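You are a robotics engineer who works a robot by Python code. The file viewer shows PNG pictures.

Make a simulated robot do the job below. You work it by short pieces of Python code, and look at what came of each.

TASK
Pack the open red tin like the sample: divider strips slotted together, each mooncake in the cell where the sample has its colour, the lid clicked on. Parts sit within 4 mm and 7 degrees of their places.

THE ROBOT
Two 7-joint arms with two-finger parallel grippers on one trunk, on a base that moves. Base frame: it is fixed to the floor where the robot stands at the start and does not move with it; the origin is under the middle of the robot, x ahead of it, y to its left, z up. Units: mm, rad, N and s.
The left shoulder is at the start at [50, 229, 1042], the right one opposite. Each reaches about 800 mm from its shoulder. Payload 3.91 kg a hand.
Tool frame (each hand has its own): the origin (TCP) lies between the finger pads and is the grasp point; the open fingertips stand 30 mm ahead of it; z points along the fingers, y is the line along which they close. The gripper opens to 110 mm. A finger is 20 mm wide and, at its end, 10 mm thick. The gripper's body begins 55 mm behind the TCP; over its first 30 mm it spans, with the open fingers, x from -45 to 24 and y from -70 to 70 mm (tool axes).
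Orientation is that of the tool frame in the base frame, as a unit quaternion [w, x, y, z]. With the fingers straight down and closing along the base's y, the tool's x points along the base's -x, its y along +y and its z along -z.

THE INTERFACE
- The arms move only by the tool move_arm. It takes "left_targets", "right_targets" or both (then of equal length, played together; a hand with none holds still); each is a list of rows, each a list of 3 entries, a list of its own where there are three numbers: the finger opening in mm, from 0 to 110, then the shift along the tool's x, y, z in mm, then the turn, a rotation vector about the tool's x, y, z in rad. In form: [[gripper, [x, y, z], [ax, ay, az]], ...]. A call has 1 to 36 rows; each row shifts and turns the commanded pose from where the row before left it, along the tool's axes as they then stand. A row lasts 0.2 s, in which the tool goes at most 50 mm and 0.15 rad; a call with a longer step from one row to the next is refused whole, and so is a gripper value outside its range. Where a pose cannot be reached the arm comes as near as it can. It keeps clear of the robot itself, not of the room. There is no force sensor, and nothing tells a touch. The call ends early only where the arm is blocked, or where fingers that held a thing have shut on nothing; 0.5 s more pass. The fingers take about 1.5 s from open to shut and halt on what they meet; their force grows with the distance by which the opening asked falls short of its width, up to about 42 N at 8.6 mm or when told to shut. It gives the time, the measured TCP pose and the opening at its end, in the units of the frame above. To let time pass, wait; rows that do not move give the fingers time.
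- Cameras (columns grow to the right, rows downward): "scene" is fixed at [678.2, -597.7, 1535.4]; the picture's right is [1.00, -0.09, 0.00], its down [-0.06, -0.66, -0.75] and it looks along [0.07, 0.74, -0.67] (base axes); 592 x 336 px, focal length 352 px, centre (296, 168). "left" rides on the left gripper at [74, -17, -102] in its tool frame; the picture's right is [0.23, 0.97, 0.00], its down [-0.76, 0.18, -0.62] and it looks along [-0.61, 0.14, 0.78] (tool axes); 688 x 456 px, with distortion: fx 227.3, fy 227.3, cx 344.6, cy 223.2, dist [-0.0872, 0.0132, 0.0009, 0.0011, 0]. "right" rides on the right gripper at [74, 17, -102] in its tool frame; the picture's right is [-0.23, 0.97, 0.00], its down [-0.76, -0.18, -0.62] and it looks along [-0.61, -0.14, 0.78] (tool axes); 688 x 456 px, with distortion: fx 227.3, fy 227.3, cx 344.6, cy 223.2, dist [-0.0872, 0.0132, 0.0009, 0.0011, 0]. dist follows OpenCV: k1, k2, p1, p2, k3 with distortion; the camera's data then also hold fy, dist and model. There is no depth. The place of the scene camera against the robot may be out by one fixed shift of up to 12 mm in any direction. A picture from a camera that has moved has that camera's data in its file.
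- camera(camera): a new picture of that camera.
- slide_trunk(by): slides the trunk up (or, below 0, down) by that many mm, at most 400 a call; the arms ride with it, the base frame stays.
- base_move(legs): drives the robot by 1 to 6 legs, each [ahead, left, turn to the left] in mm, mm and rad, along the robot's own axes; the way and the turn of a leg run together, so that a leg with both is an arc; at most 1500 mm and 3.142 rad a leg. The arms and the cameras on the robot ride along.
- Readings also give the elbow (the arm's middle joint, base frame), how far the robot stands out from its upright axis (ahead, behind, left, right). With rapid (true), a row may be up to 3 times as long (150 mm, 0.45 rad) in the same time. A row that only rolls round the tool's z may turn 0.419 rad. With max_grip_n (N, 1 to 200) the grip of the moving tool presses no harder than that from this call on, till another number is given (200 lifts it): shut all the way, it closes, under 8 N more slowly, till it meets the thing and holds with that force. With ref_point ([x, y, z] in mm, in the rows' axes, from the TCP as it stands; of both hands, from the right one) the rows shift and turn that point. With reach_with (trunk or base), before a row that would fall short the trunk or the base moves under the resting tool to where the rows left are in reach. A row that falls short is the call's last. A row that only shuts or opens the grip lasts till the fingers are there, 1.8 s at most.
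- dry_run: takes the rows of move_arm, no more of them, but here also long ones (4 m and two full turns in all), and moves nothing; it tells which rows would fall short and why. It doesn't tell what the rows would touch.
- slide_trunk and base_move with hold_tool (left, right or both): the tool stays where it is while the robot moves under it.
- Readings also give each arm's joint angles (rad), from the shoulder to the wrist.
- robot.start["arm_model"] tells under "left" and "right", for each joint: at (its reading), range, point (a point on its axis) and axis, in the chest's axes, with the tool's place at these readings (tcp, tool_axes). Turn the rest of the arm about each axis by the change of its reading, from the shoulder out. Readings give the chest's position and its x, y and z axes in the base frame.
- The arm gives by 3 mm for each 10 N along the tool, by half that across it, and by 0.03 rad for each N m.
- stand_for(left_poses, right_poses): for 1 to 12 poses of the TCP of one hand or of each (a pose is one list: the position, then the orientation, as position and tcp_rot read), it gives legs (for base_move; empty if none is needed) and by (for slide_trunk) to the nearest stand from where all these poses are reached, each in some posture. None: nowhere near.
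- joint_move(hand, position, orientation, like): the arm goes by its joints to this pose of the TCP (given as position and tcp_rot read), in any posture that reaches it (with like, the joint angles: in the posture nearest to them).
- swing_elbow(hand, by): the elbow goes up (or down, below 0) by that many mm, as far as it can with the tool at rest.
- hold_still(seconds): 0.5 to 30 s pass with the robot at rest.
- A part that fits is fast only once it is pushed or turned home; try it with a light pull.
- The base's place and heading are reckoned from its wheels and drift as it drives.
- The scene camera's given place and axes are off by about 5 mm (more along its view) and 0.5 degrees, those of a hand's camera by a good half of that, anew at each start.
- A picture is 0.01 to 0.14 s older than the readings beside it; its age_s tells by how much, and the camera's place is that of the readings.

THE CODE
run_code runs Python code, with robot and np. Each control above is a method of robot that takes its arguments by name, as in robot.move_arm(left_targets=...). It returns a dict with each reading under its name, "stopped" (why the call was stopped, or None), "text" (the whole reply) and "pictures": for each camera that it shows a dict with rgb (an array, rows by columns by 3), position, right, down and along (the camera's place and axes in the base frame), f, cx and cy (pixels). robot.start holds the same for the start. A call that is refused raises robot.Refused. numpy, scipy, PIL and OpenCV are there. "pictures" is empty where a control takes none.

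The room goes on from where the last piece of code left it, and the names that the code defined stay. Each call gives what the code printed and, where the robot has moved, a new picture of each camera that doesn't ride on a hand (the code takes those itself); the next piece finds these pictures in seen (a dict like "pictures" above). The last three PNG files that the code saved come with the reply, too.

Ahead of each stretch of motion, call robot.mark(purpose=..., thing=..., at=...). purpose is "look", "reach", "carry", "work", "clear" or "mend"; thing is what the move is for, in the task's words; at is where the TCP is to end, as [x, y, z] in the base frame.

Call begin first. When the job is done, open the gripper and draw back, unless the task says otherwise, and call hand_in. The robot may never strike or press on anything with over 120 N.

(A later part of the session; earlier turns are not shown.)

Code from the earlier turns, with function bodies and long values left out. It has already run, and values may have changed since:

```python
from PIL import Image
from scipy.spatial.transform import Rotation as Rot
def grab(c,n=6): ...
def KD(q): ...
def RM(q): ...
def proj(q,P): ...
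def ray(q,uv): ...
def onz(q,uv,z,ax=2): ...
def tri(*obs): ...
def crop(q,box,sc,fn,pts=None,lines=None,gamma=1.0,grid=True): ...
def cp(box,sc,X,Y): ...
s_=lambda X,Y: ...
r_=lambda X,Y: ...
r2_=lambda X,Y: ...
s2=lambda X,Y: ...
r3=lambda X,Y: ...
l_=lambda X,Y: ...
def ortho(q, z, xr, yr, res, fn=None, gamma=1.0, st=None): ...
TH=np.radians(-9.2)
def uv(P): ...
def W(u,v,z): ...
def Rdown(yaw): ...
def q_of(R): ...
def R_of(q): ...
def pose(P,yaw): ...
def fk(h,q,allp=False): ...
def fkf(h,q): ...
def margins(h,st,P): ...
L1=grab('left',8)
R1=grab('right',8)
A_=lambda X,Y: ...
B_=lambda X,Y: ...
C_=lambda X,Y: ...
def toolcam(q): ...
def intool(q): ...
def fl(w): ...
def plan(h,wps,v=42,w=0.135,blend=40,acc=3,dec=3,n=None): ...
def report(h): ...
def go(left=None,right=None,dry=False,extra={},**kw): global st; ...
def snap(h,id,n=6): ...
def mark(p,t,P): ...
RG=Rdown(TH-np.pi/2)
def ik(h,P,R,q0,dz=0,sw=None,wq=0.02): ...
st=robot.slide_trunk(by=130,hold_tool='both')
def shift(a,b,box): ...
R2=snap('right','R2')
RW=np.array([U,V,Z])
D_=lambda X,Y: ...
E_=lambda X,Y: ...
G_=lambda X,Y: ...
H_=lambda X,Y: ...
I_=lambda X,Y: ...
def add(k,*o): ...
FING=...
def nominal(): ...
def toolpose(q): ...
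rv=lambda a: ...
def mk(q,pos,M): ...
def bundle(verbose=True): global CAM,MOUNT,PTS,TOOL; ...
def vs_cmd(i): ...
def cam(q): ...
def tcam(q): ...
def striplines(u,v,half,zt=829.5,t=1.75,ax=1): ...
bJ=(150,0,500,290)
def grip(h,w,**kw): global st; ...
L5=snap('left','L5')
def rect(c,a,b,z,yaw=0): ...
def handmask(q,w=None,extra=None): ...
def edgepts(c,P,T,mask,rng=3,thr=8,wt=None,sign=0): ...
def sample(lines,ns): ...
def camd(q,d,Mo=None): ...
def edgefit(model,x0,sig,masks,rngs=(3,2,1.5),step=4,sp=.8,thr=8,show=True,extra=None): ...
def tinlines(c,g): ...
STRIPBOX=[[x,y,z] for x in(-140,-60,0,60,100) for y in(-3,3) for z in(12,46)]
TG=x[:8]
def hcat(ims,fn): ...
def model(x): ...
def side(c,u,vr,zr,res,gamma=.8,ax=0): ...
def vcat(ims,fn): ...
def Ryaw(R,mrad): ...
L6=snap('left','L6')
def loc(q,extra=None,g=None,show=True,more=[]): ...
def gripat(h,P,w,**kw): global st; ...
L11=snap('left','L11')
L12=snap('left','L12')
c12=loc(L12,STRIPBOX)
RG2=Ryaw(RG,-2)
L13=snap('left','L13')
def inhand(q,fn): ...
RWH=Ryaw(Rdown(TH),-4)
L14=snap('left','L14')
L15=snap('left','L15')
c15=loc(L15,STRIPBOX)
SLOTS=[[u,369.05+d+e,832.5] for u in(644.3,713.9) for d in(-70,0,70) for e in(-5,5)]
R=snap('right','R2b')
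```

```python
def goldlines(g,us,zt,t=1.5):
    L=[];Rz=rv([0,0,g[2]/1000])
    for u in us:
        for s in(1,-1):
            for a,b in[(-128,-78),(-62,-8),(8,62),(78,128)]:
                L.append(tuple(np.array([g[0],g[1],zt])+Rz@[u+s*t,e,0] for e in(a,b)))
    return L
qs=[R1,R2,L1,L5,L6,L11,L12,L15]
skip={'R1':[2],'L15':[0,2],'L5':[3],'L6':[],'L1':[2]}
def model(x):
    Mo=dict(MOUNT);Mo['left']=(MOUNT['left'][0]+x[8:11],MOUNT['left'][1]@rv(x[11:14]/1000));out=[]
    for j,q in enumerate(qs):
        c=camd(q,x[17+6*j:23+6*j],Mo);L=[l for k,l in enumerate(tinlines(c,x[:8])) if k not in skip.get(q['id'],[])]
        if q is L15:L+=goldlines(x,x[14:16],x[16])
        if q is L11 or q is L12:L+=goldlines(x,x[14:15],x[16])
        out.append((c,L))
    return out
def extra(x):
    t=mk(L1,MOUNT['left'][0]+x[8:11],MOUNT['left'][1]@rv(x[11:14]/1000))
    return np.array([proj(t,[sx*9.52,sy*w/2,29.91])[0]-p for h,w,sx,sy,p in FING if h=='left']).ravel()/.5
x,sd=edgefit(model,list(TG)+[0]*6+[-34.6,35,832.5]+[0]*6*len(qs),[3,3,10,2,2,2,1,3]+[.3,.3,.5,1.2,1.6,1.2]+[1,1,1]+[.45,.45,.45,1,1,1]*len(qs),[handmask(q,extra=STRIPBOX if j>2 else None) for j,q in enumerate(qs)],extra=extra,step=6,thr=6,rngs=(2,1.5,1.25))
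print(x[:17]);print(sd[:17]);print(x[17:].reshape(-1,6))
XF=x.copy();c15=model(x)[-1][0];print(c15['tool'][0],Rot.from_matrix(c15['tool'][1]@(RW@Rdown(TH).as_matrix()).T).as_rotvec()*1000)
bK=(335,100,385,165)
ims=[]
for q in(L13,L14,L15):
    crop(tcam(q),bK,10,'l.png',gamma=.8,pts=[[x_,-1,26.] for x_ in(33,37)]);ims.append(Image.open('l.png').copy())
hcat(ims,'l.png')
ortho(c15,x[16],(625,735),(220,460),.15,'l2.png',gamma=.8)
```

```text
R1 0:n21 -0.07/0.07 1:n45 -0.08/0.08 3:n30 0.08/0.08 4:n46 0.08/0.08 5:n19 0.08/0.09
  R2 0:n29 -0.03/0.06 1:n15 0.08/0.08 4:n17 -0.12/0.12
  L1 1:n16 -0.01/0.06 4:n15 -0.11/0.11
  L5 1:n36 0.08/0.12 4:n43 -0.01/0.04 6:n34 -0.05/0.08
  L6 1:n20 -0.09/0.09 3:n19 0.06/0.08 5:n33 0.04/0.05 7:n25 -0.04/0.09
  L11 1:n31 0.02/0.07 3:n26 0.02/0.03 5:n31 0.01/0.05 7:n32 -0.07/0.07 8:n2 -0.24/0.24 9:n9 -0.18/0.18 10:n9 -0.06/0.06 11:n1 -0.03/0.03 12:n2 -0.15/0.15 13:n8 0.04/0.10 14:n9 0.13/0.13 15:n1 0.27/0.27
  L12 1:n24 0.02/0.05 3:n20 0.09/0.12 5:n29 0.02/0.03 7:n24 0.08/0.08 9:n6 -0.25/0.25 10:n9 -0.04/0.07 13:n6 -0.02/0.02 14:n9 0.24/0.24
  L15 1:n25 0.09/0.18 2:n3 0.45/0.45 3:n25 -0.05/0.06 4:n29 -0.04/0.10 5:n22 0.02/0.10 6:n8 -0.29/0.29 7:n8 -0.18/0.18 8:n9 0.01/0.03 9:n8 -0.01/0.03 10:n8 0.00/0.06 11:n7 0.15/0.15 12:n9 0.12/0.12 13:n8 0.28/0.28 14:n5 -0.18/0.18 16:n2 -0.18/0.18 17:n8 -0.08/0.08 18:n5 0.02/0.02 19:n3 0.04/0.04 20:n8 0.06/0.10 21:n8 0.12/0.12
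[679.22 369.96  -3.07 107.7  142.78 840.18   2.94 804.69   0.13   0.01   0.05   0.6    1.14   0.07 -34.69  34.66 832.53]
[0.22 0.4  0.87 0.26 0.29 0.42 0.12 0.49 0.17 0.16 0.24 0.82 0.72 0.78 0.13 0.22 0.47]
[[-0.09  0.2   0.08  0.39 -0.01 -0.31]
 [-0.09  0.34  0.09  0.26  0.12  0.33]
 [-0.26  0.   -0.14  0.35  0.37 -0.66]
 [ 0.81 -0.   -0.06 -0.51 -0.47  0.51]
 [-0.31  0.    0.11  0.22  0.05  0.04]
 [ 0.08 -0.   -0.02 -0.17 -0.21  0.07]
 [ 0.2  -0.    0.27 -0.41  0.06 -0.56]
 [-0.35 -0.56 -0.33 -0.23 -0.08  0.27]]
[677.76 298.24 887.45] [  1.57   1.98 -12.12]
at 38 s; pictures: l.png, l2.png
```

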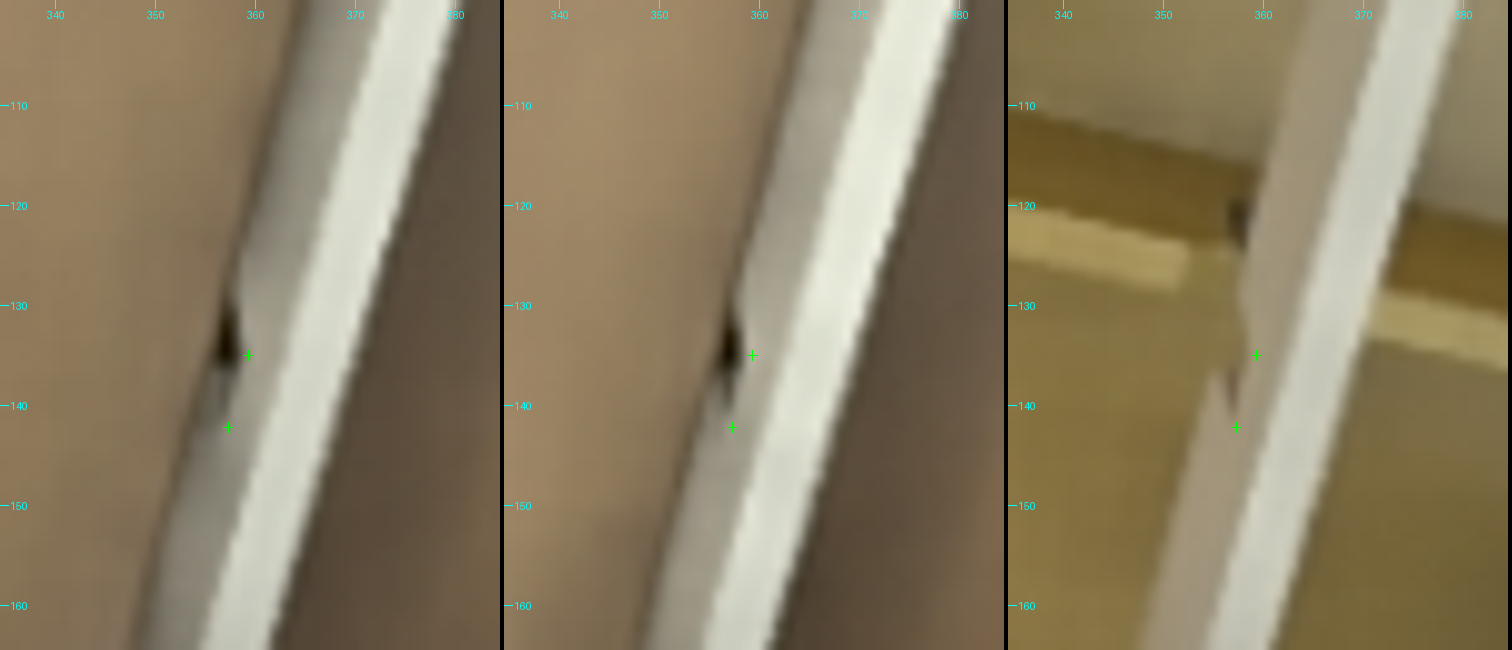

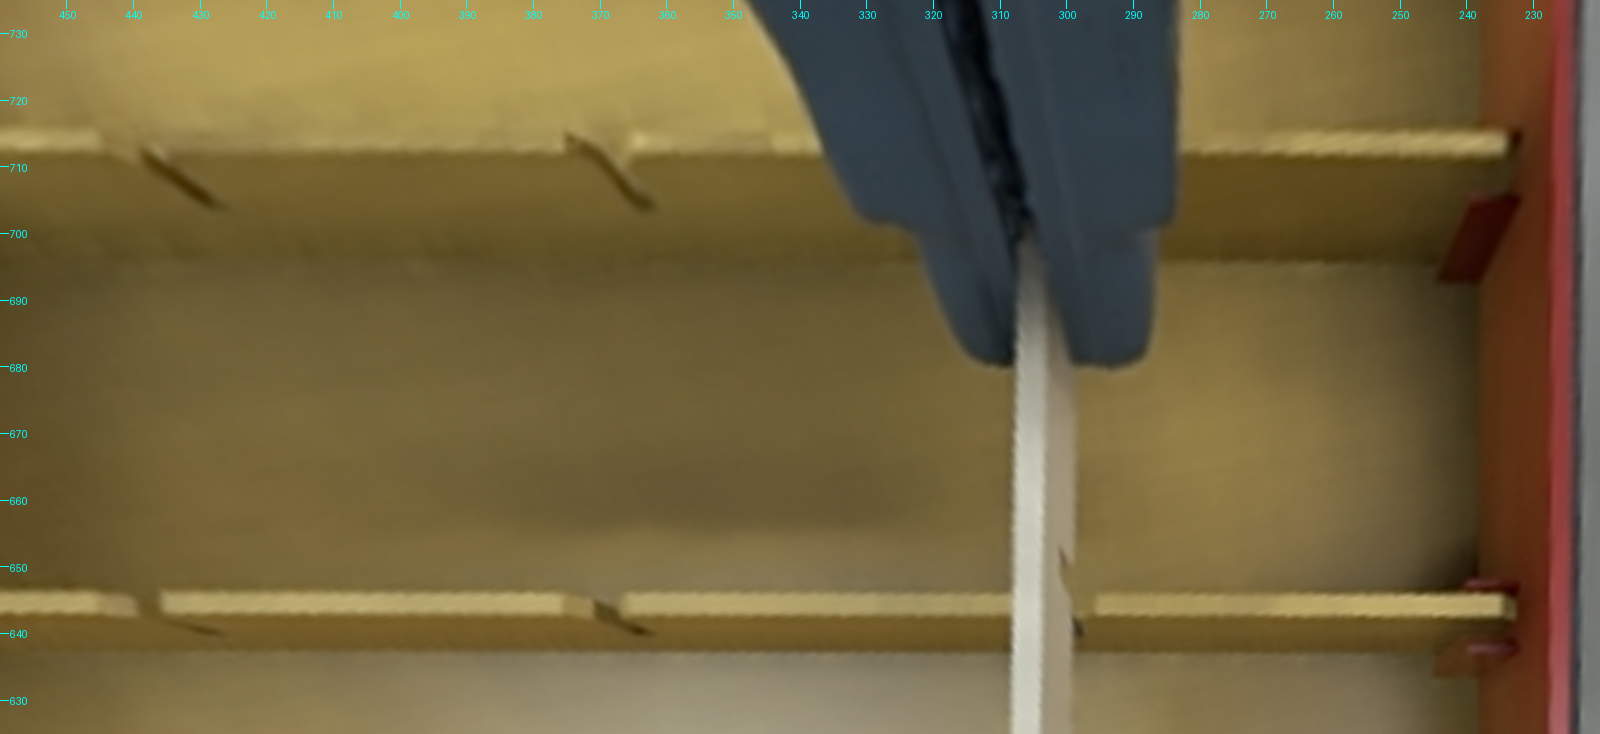

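```python
TG=XF[:8].copy();MOUNT['left']=(MOUNT['left'][0]+XF[8:11],MOUNT['left'][1]@rv(XF[11:14]/1000));GU=XF[14:16];GZ=XF[16]
def loc(q,extra=None,show=False,more=[],gold=True,rim=False):
    def model(x):
        c=camd(q,x);L=tinlines(c,TG);return [(c,(L if rim else L[4:])+(goldlines(TG,GU,GZ) if gold else [])+more)]
    x,sd=edgefit(model,[0]*6,[.6,.6,.6,1.2,1.2,1.5],[handmask(q,extra=extra)],show=show,thr=6,rngs=(2.5,1.5,1.25))
    c=camd(q,x);P,Rt=c['tool'];cm=q['cmd']
    print(q['id'],'fit d',x,'tool',P,'-cmd',P-uv(cm[0]),'mrad vs cmd',Rot.from_matrix(Rt@(RW@cm[1].as_matrix()).T).as_rotvec()*1000);return c
mark('work','white divider strip',W(679.3,300,843))
go(left=[(W(681.1,300.3,884),Ryaw(Rdown(TH),0),None),(W(680.8,300.1,840),None,None)],v=8,blend=2,acc=3,dec=3)
L16=snap('left','L16');c16=loc(L16,STRIPBOX)
crop(c16,(100,0,688,300),3,'l2.png',lines=tinlines(c16,TG)[4:],gamma=.8)
ims=[]
for q in(L15,L16):
    crop(tcam(q),(335,60,405,190),8,'l.png',gamma=.8,pts=[[x_,y_,12.5] for x_ in(20,35,50,65) for y_ in(-1,2)]);ims.append(Image.open('l.png').copy())
hcat(ims,'l.png')
R=snap('right','R2b');crop(R,(460,0,688,130),6,'r.png',gamma=.8)
```

```text
left t 39.4 cmd [680.8 300.1 840. ] read-cmd [-0.63 -0.6   4.4 ] mrad [-0.16  1.99 -1.56] w 2.0 stopped None | q [1.051, -0.159, -1.489, 1.415, 1.04, -1.642, 1.607] elbow [ 677.97  598.9  1024.6 ] chest [418.5, 403.2, 1172.1]
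L16 fit d [-0.28 -0.32 -0.11  0.63  1.17 -0.81] tool [679.64 298.92 845.11] -cmd [-1.16 -1.18  5.11] mrad vs cmd [ 0.37  3.2  -2.58]
at 39 s; pictures: scene, l2.png, l.png, r.png
```

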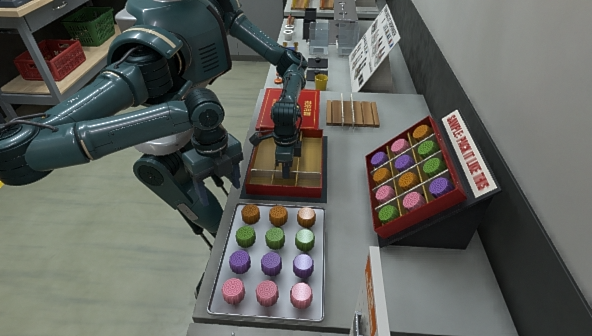

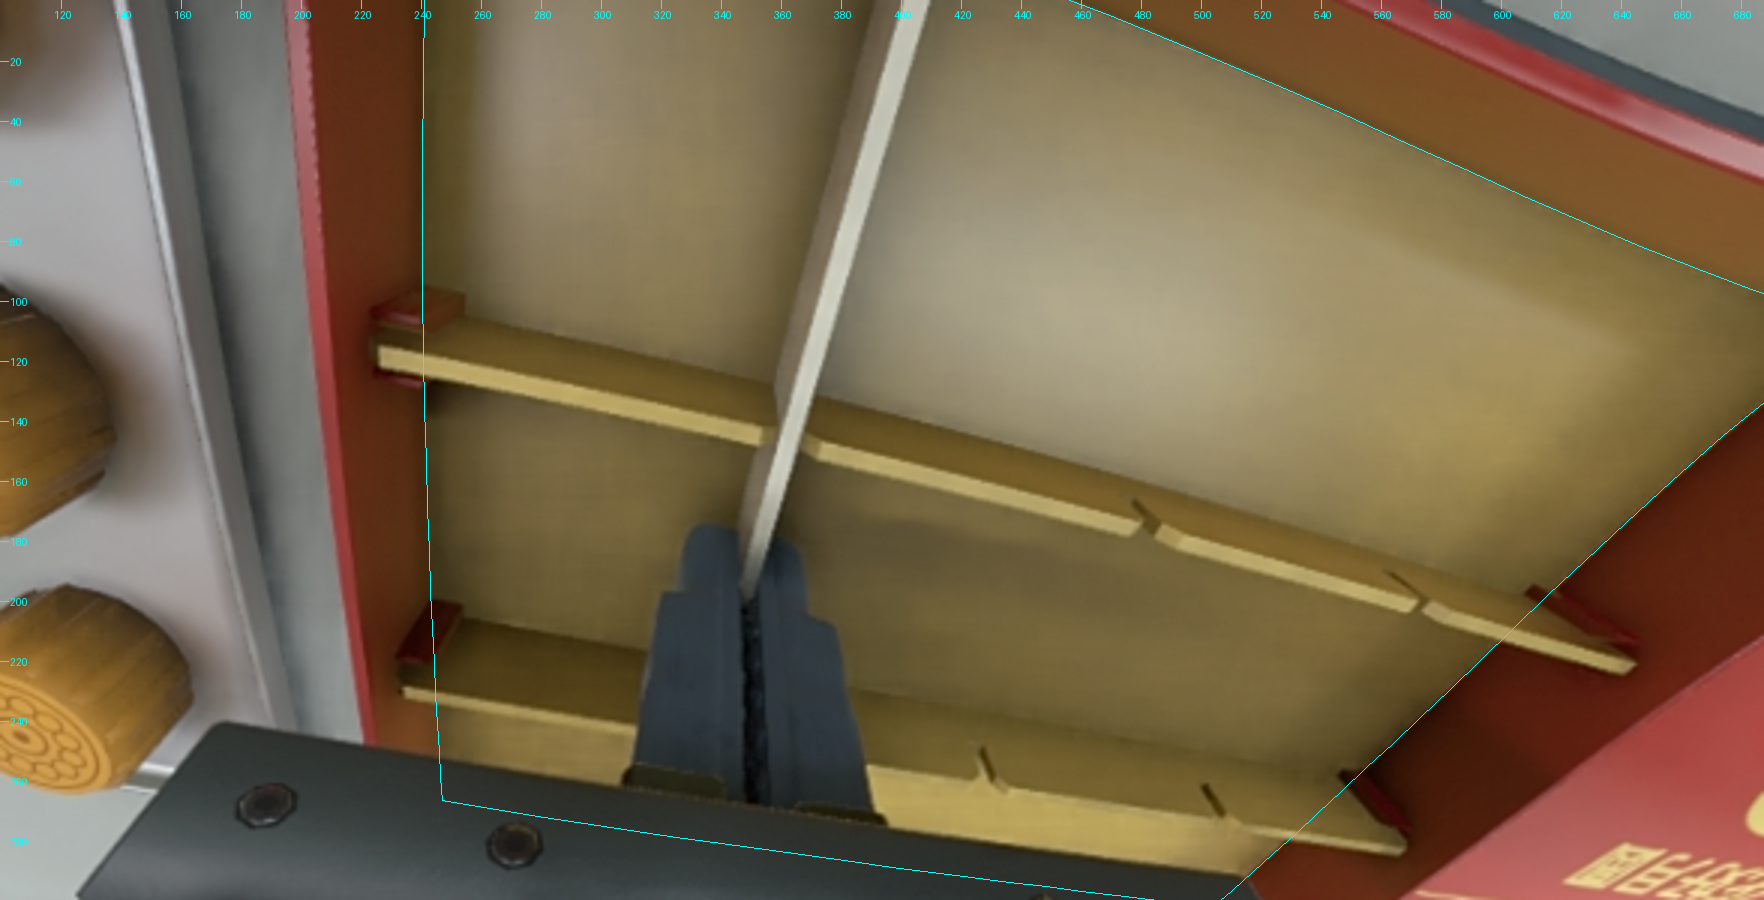

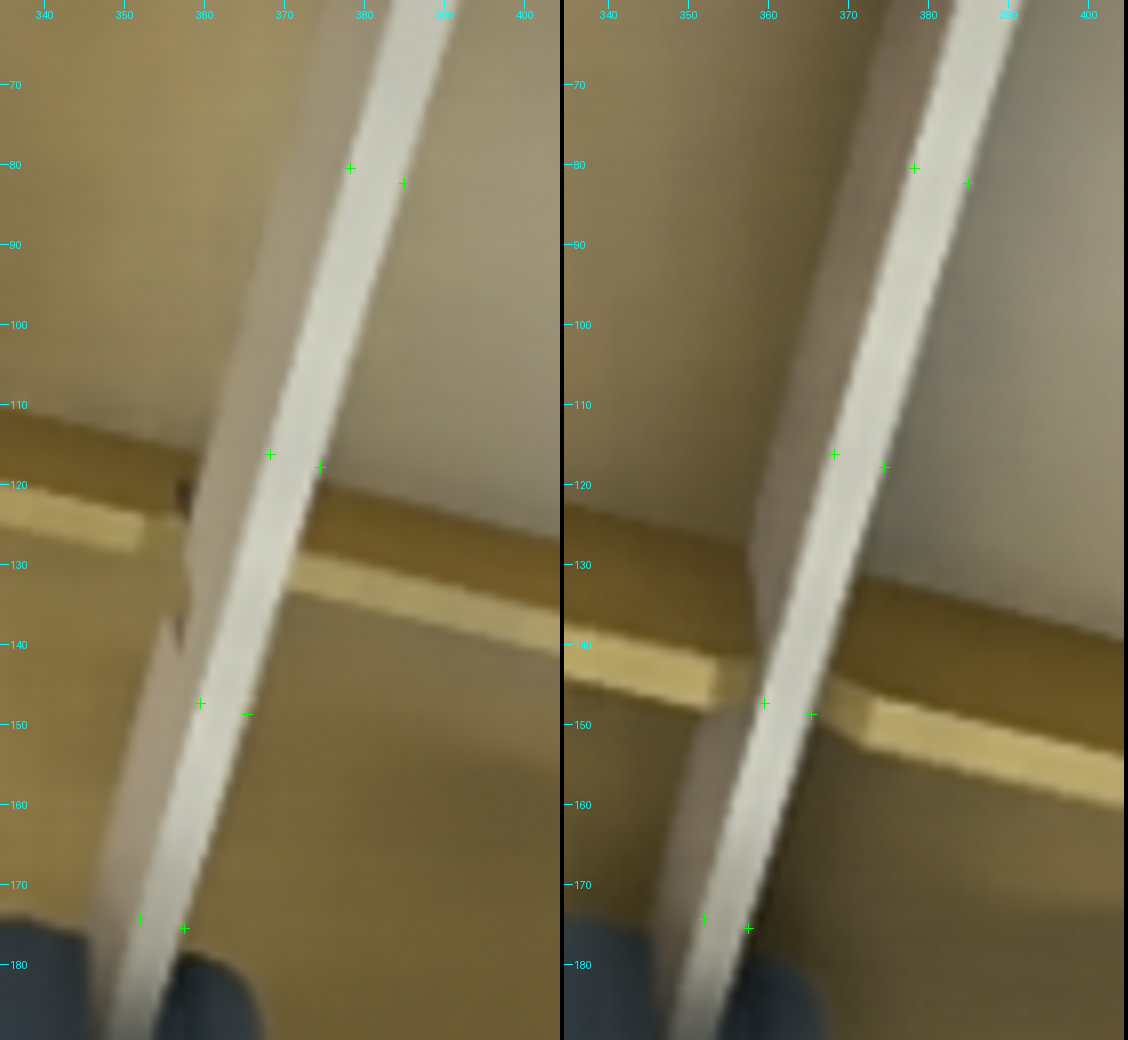

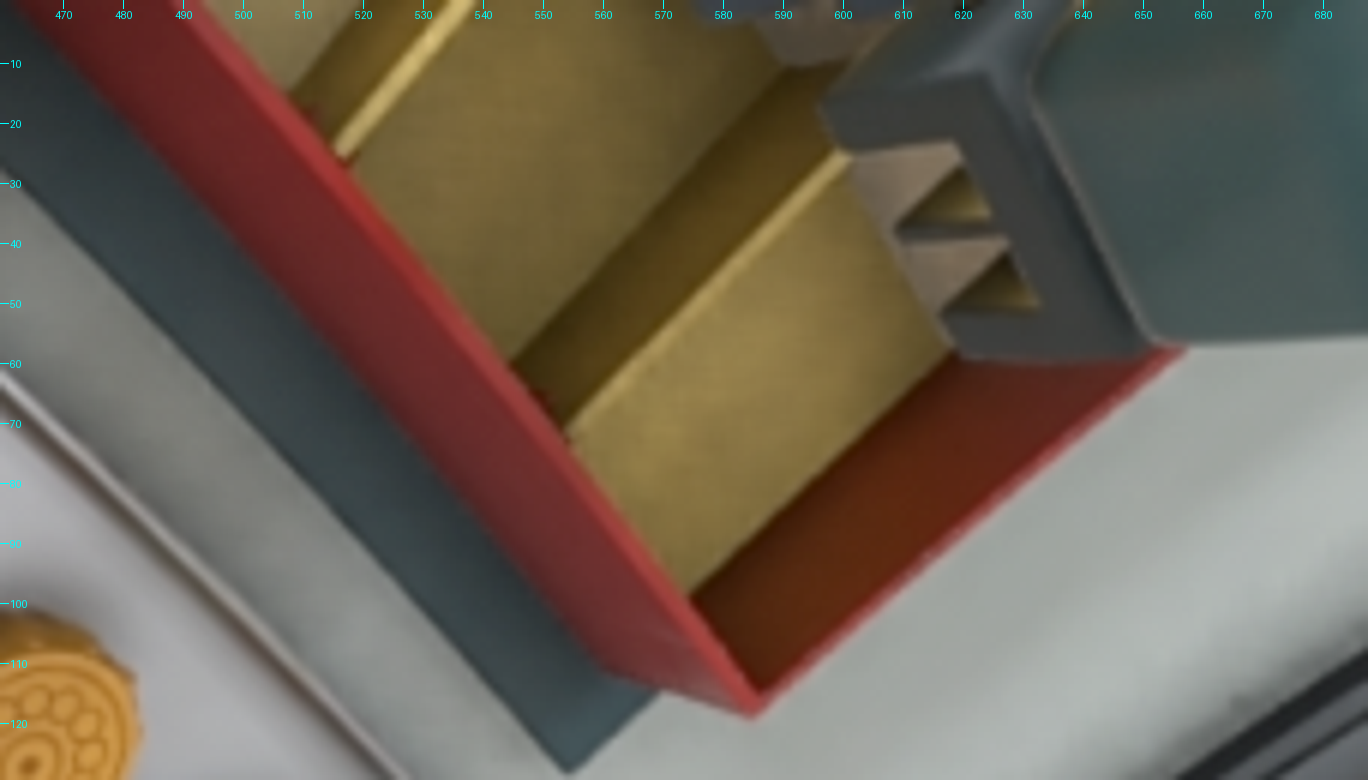

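```python
mark('clear','white divider strip',W(680.8,300.1,895))
grip('left',24)
L17=snap('left','L17');c17=loc(L17,STRIPBOX)
RG3=Ryaw(RG,-6)
mark('reach','second white divider strip',W(858.3,676.8,843.5))
go(left=[(W(680.8,300.1,905),None,None),(W(858.3,676.8,905),RG3,None),(W(858.3,676.8,843.5),None,None)],v=42,blend=[30,30],acc=3,dec=4)
L18=snap('left','L18');c18=cam(L18);vs_cmd('L18')
inhand(L18,'l.png')
crop(c17,(150,0,550,290),4,'l2.png',gamma=.8)
R=snap('right','R2b');crop(R,(460,0,688,130),6,'r.png',gamma=.8)
```

```text
left t 40.2 cmd [680.8 300.1 840. ] read-cmd [0.34 0.27 0.4 ] mrad [-0.16  1.99 -1.56] w 24.2 stopped None | q [1.045, -0.159, -1.494, 1.414, 1.035, -1.637, 1.607] elbow [ 675.78  602.39 1021.5 ] chest [418.9, 402.7, 1171.8]
L17 fit d [-1.62 -0.4   0.31  0.7   0.93  0.08] tool [679.19 299.14 840.77] -cmd [-1.61 -0.96  0.77] mrad vs cmd [ 0.96  3.48 -2.77]
left t 44.0 cmd [858.3 676.8 843.5] read-cmd [-0.81 -0.4  -0.6 ] mrad [-3.04  2.6  -1.94] w 23.8 stopped None | q [1.175, 0.81, -1.44, 1.559, 1.304, -1.41, -0.75] elbow [ 644.63  882.92 1087.9 ] chest [418.6, 402.7, 1172.6]
L18 tool [857.99 675.97 843.96] -cmd [-0.31 -0.83  0.46] mrad [-3.47  1.98 -3.21]
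at 44 s; pictures: scene, l.png, l2.png, r.png
```

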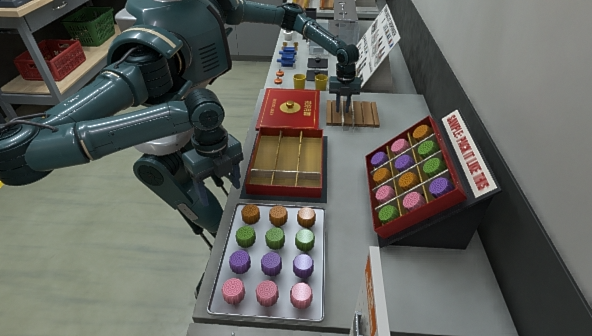

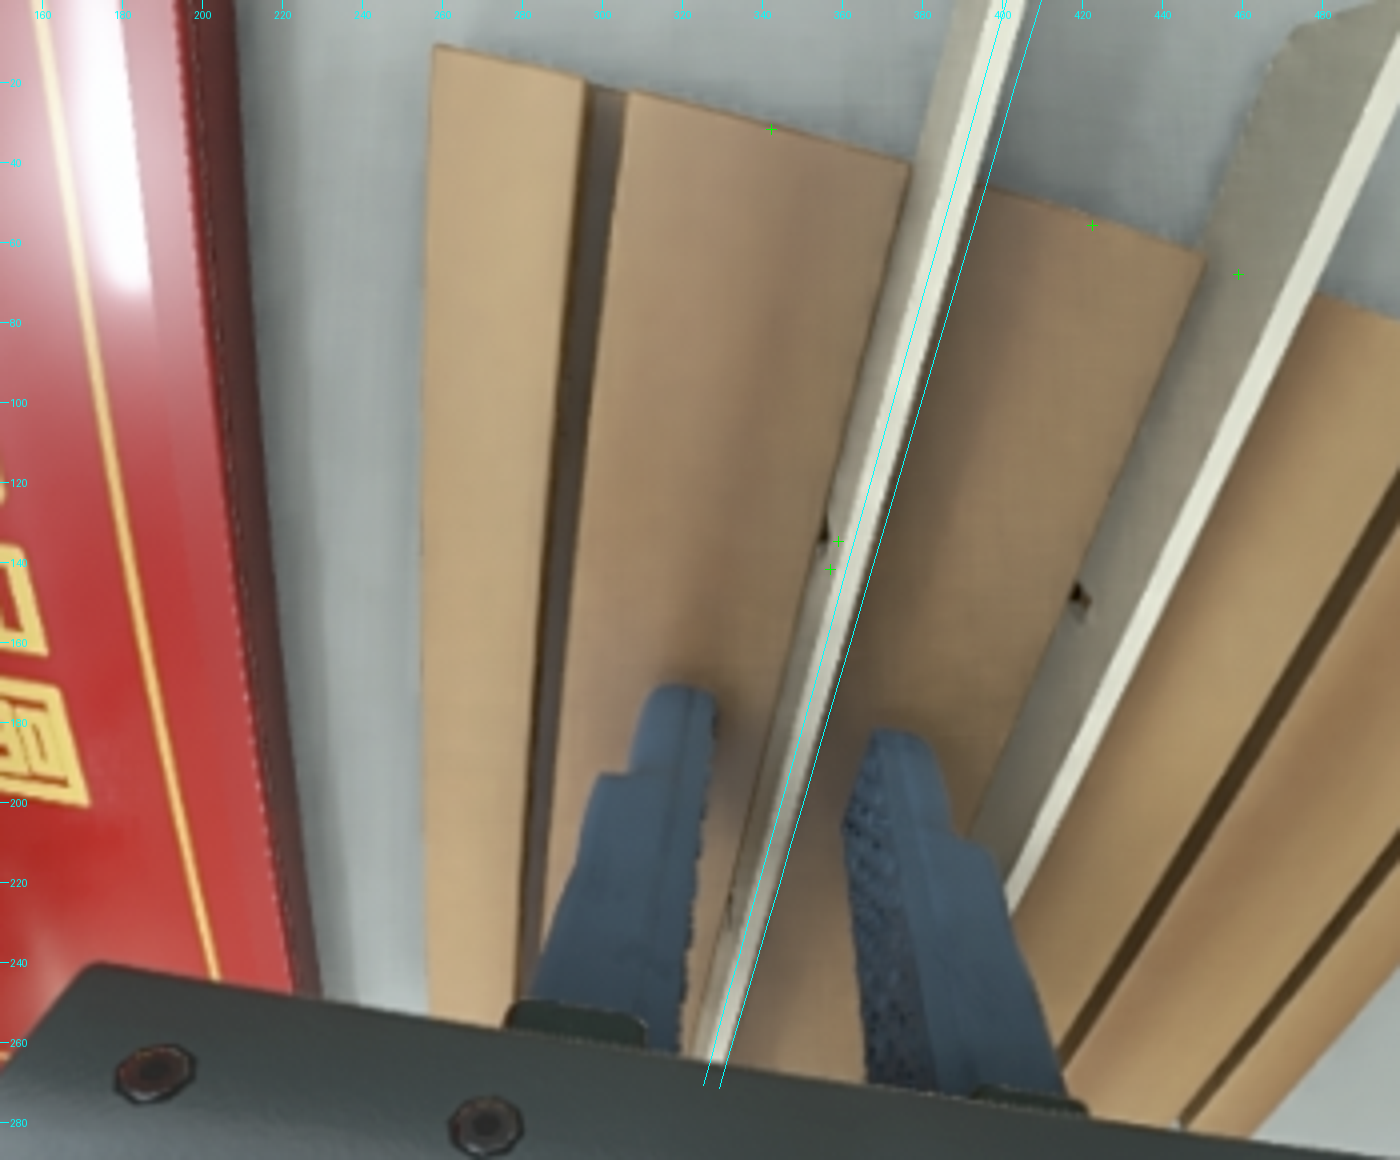

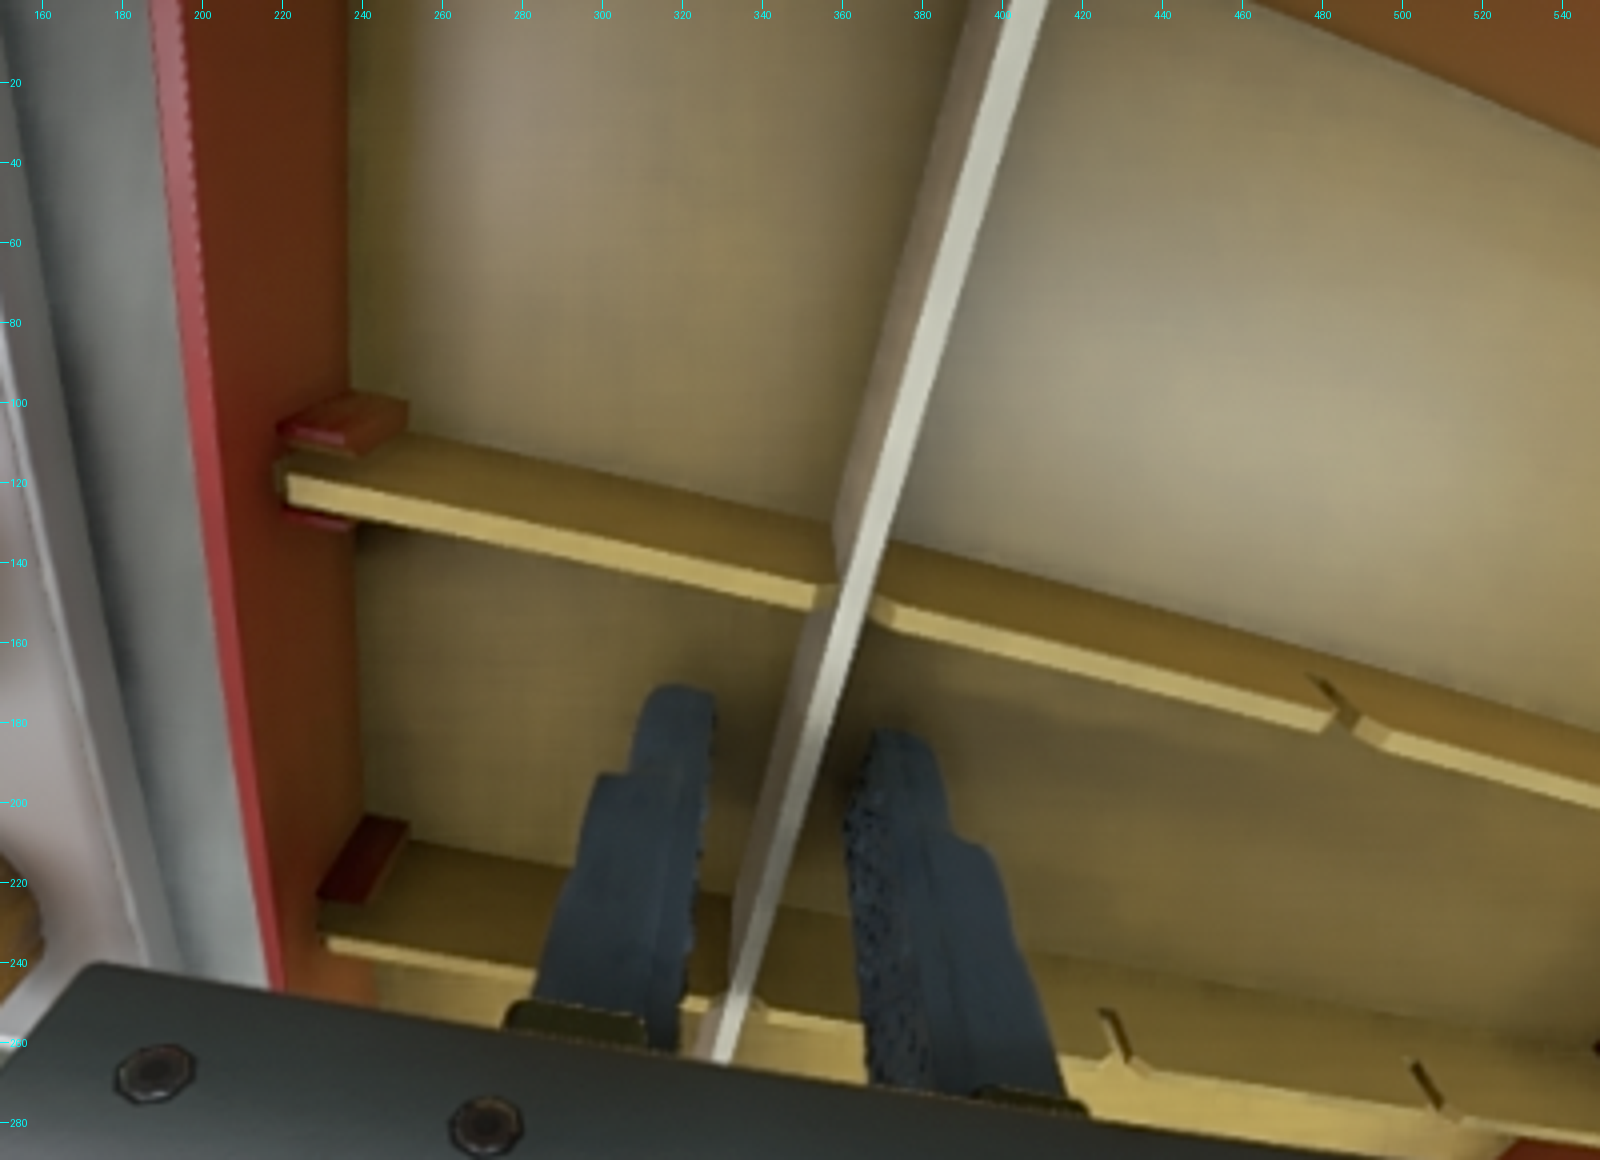

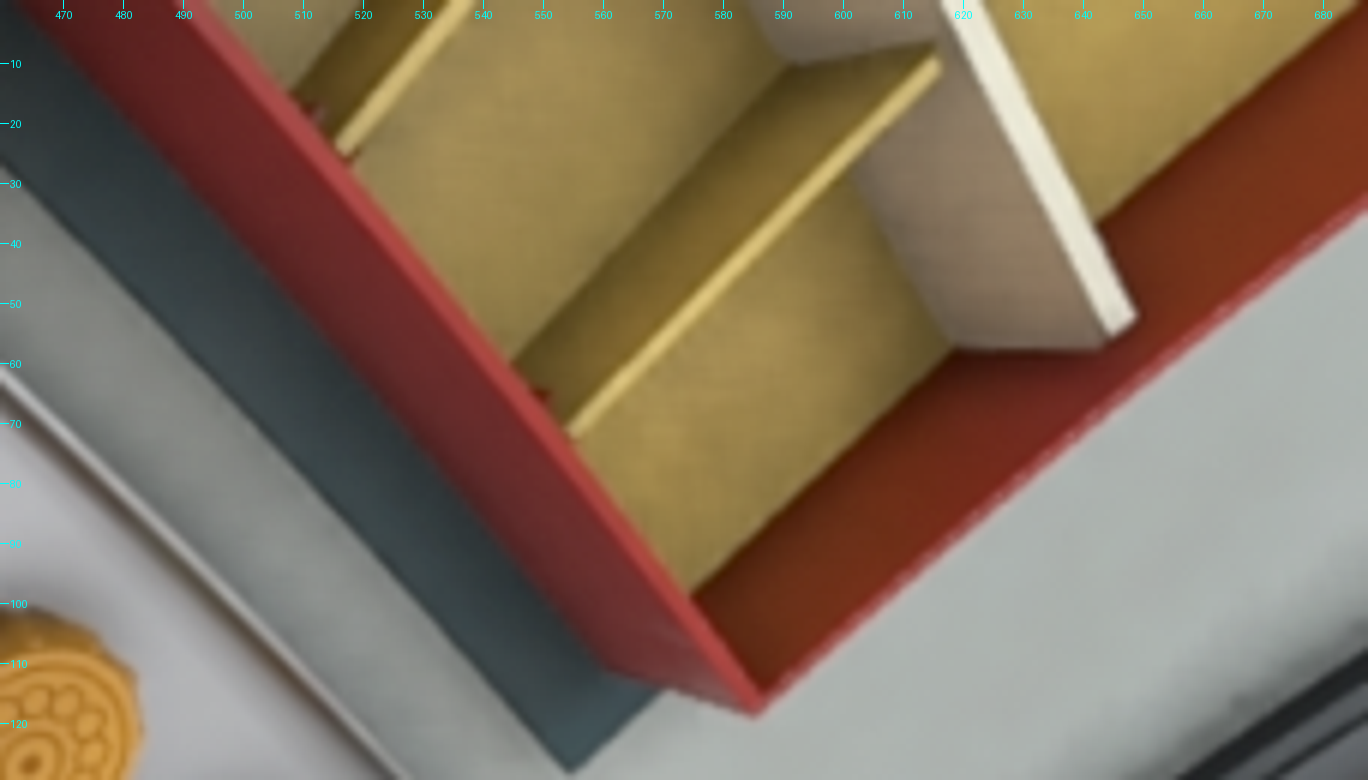

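```python
gripat('left',W(857.7,677.4,843.5),0)
L19=snap('left','L19');cam(L19);vs_cmd('L19')
assert 0.3<st['left_width']<6
mark('carry','second white divider strip',W(679,369.5,843))
RWH=Ryaw(Rdown(TH),1.5)
go(left=[(W(857.7,677.4,915),None,None),(W(681.2,369.9,915),RWH,None),(W(681.2,369.9,887),None,None)],v=38,blend=[40,20],acc=4,dec=5)
L20=snap('left','L20');c20=loc(L20,STRIPBOX)
def cmpin(qs_,fn):
    ims=[]
    for q in qs_:
        crop(tcam(q),(335,100,385,165),10,fn,gamma=.8,pts=[[x_,-1,26.] for x_ in(33,37)]);ims.append(Image.open(fn).copy())
    hcat(ims,fn)
cmpin((L15,L19,L20),'l.png')
ortho(c20,GZ,(625,735),(250,490),.15,'l2.png',gamma=.8)
```

```text
left t 45.0 cmd [857.7 677.4 843.5] read-cmd [-0.86  0.51  0.8 ] mrad [ 0.    0.   -1.94] w 2.0 stopped None | q [1.175, 0.813, -1.44, 1.566, 1.3, -1.41, -0.745] elbow [ 645.37  883.35 1089.4 ] chest [418.7, 402.6, 1172.5]
L19 tool [856.84 677.49 843.97] -cmd [-0.86  0.09  0.47] mrad [-0.66  0.65 -1.41]
left t 48.9 cmd [681.2 369.9 887. ] read-cmd [-1.17  1.1   1.2 ] mrad [ 0.    0.   -3.06] w 2.0 stopped None | q [1.173, 0.073, -1.496, 1.749, 1.187, -1.681, 1.714] elbow [ 702.79  667.04 1054.1 ] chest [419.6, 402.4, 1171.8]
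L20 fit d [-1.36 -0.69 -0.2   1.05  1.27 -1.  ] tool [678.47 370.21 887.87] -cmd [-2.73  0.31  0.87] mrad vs cmd [ 1.07  2.08 -4.46]
at 49 s; pictures: scene, l.png, l2.png
```

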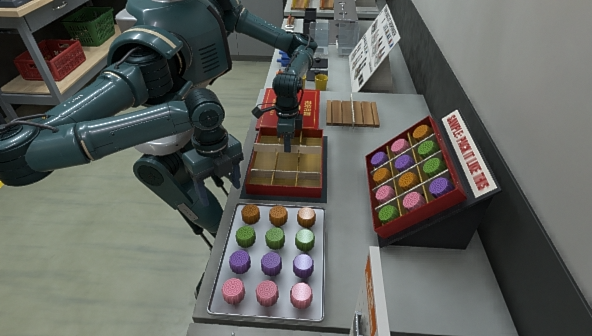

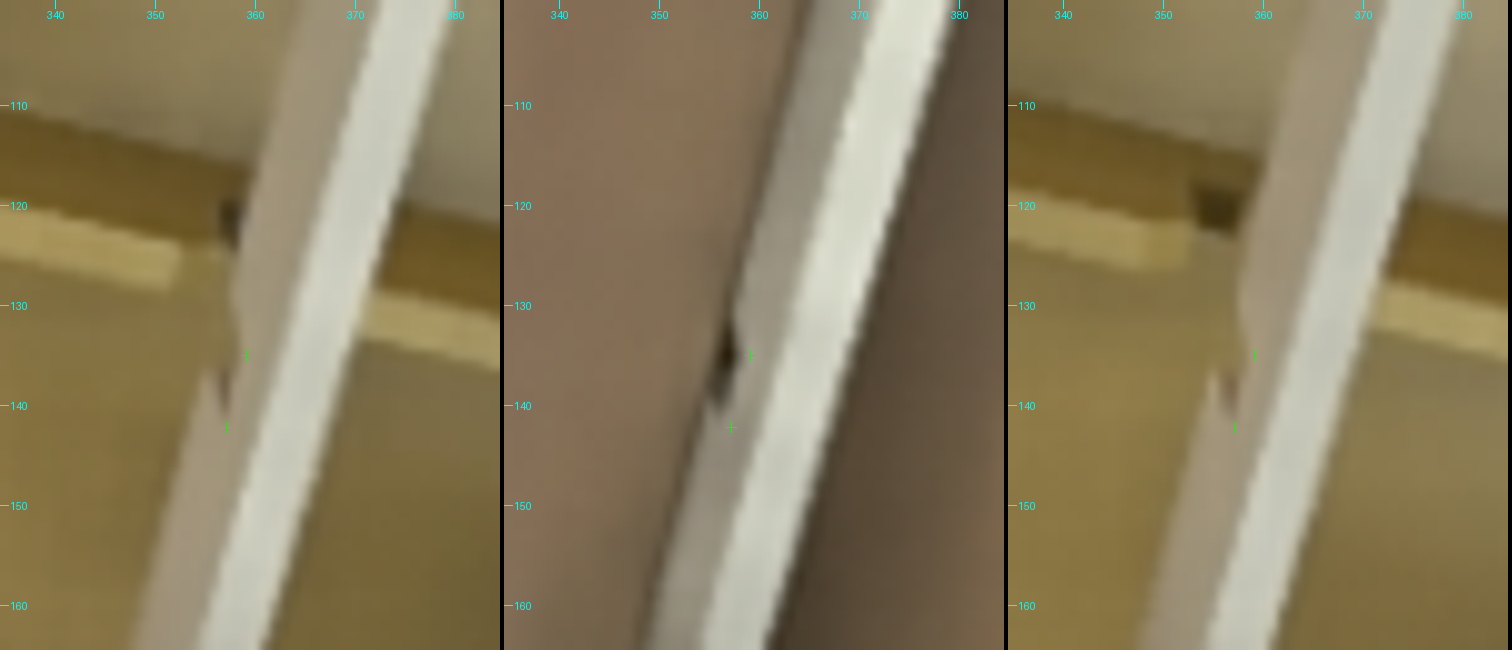

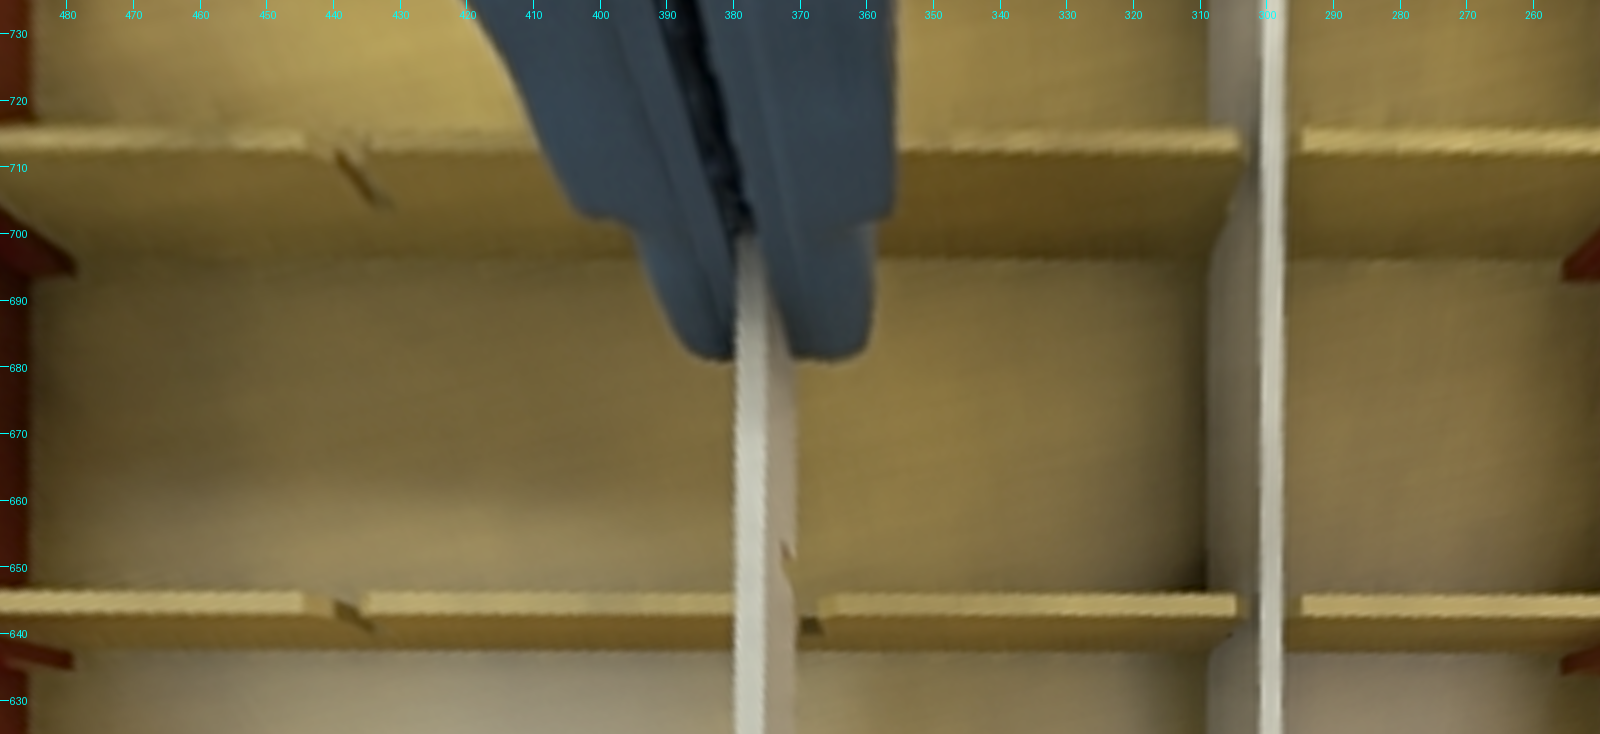

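```python
mark('work','second white divider strip',W(679.3,369.3,843))
go(left=[(W(681.4,369.1,884),None,None),(W(681.0,369.1,840.5),None,None)],v=8,blend=2,acc=3,dec=3)
L21=snap('left','L21');c21=loc(L21,STRIPBOX)
crop(c21,(100,0,600,290),3,'l2.png',gamma=.8)
```

```text
left t 50.8 cmd [681.  369.1 840.5] read-cmd [-1.51 -1.03  4.3 ] mrad [-0.32  3.99 -3.06] w 2.0 stopped None | q [1.107, 0.07, -1.552, 1.682, 1.115, -1.607, 1.674] elbow [ 695.7   668.33 1032.5 ] chest [419.8, 402.8, 1171.4]
L21 fit d [-1.01 -0.45 -0.22  0.81  1.42 -3.03] tool [678.87 368.03 844.97] -cmd [-2.13 -1.07  4.47] mrad vs cmd [ 0.44  5.72 -5.45]
at 51 s; pictures: scene, l2.png
```

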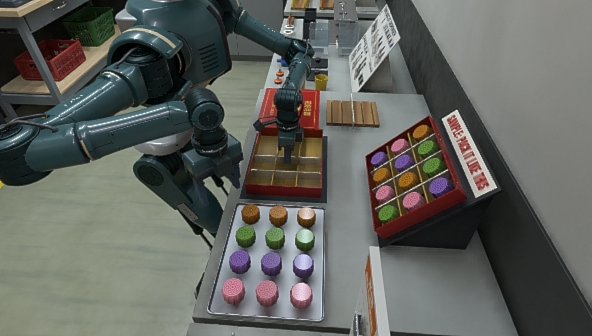

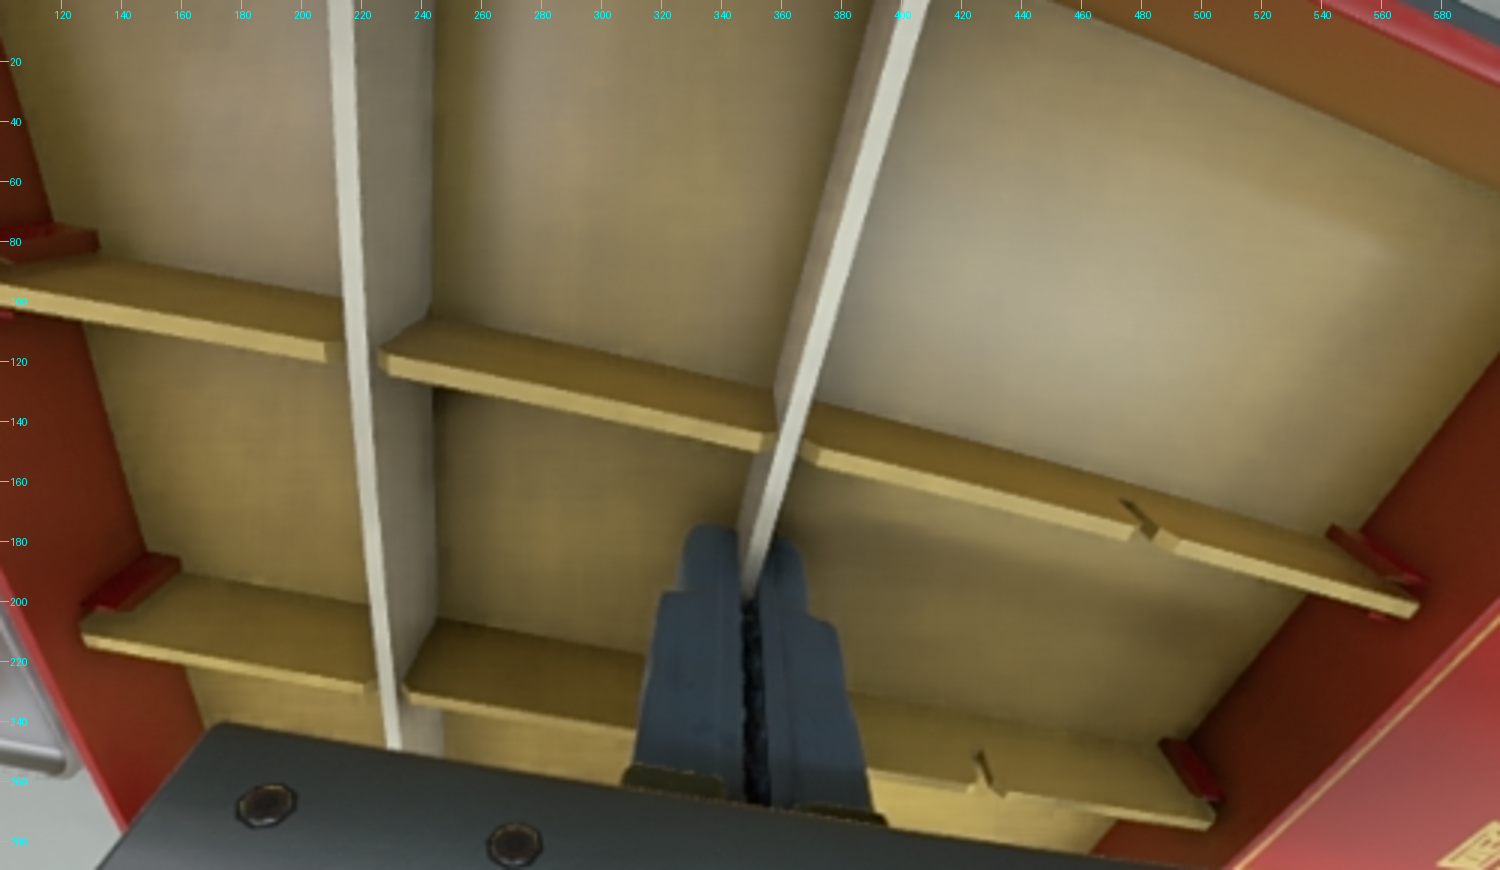

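```python
mark('clear','second white divider strip',W(681,369.1,895))
grip('left',24)
mark('reach','third white divider strip',W(895.7,677.3,843.5))
go(left=[(W(681,369.1,905),None,None),(W(895.7,677.3,905),Ryaw(RG,-2),None),(W(895.7,677.3,843.5),None,None)],v=42,blend=[30,30],acc=3,dec=4)
L22=snap('left','L22');c22=cam(L22);vs_cmd('L22')
inhand(L22,'l3.png')
assert abs(TOOL['L22'][0][0]-895.2)<1.5
grip('left',0)
L23=snap('left','L23');cam(L23);vs_cmd('L23')
assert 0.3<st['left_width']<6
mark('carry','third white divider strip',W(679,439.5,843))
go(left=[(W(895.7,677.3,915),None,None),(W(681.4,439.4,915),RWH,None),(W(681.4,439.4,887),None,None)],v=38,blend=[40,20],acc=4,dec=5)
L24=snap('left','L24');c24=loc(L24,STRIPBOX)
cmpin((L15,L23,L24),'l.png')
ortho(c24,GZ,(625,735),(280,520),.15,'l2.png',gamma=.8)
```

```text
left t 51.4 cmd [681.  369.1 840.5] read-cmd [-2.06 -0.71  0.1 ] mrad [ 0.32 -3.99 -3.06] w 24.0 stopped None | q [1.101, 0.066, -1.562, 1.679, 1.1, -1.6, 1.679] elbow [ 694.55  672.29 1031.5 ] chest [419.8, 403.9, 1170.5]
left t 55.5 cmd [895.7 677.3 843.5] read-cmd [-2.09 -0.62  0.3 ] mrad [ 0.22 -2.82 -5.94] w 23.9 stopped None | q [1.253, 0.728, -1.513, 1.384, 1.365, -1.375, -0.831] elbow [ 668.15  863.43 1093.6 ] chest [419.7, 403.9, 1170.8]
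L22 tool [893.58 676.69 844.69] -cmd [-2.12 -0.61  1.19] mrad [-0.62 -1.59 -6.15]
Traceback (most recent call last):
  File "code36", line 8, in <module>
    assert abs(TOOL['L22'][0][0]-895.2)<1.5
           ^^^^^^^^^^^^^^^^^^^^^^^^^^^^^^^^
AssertionError
at 55 s; pictures: scene, l3.png
```

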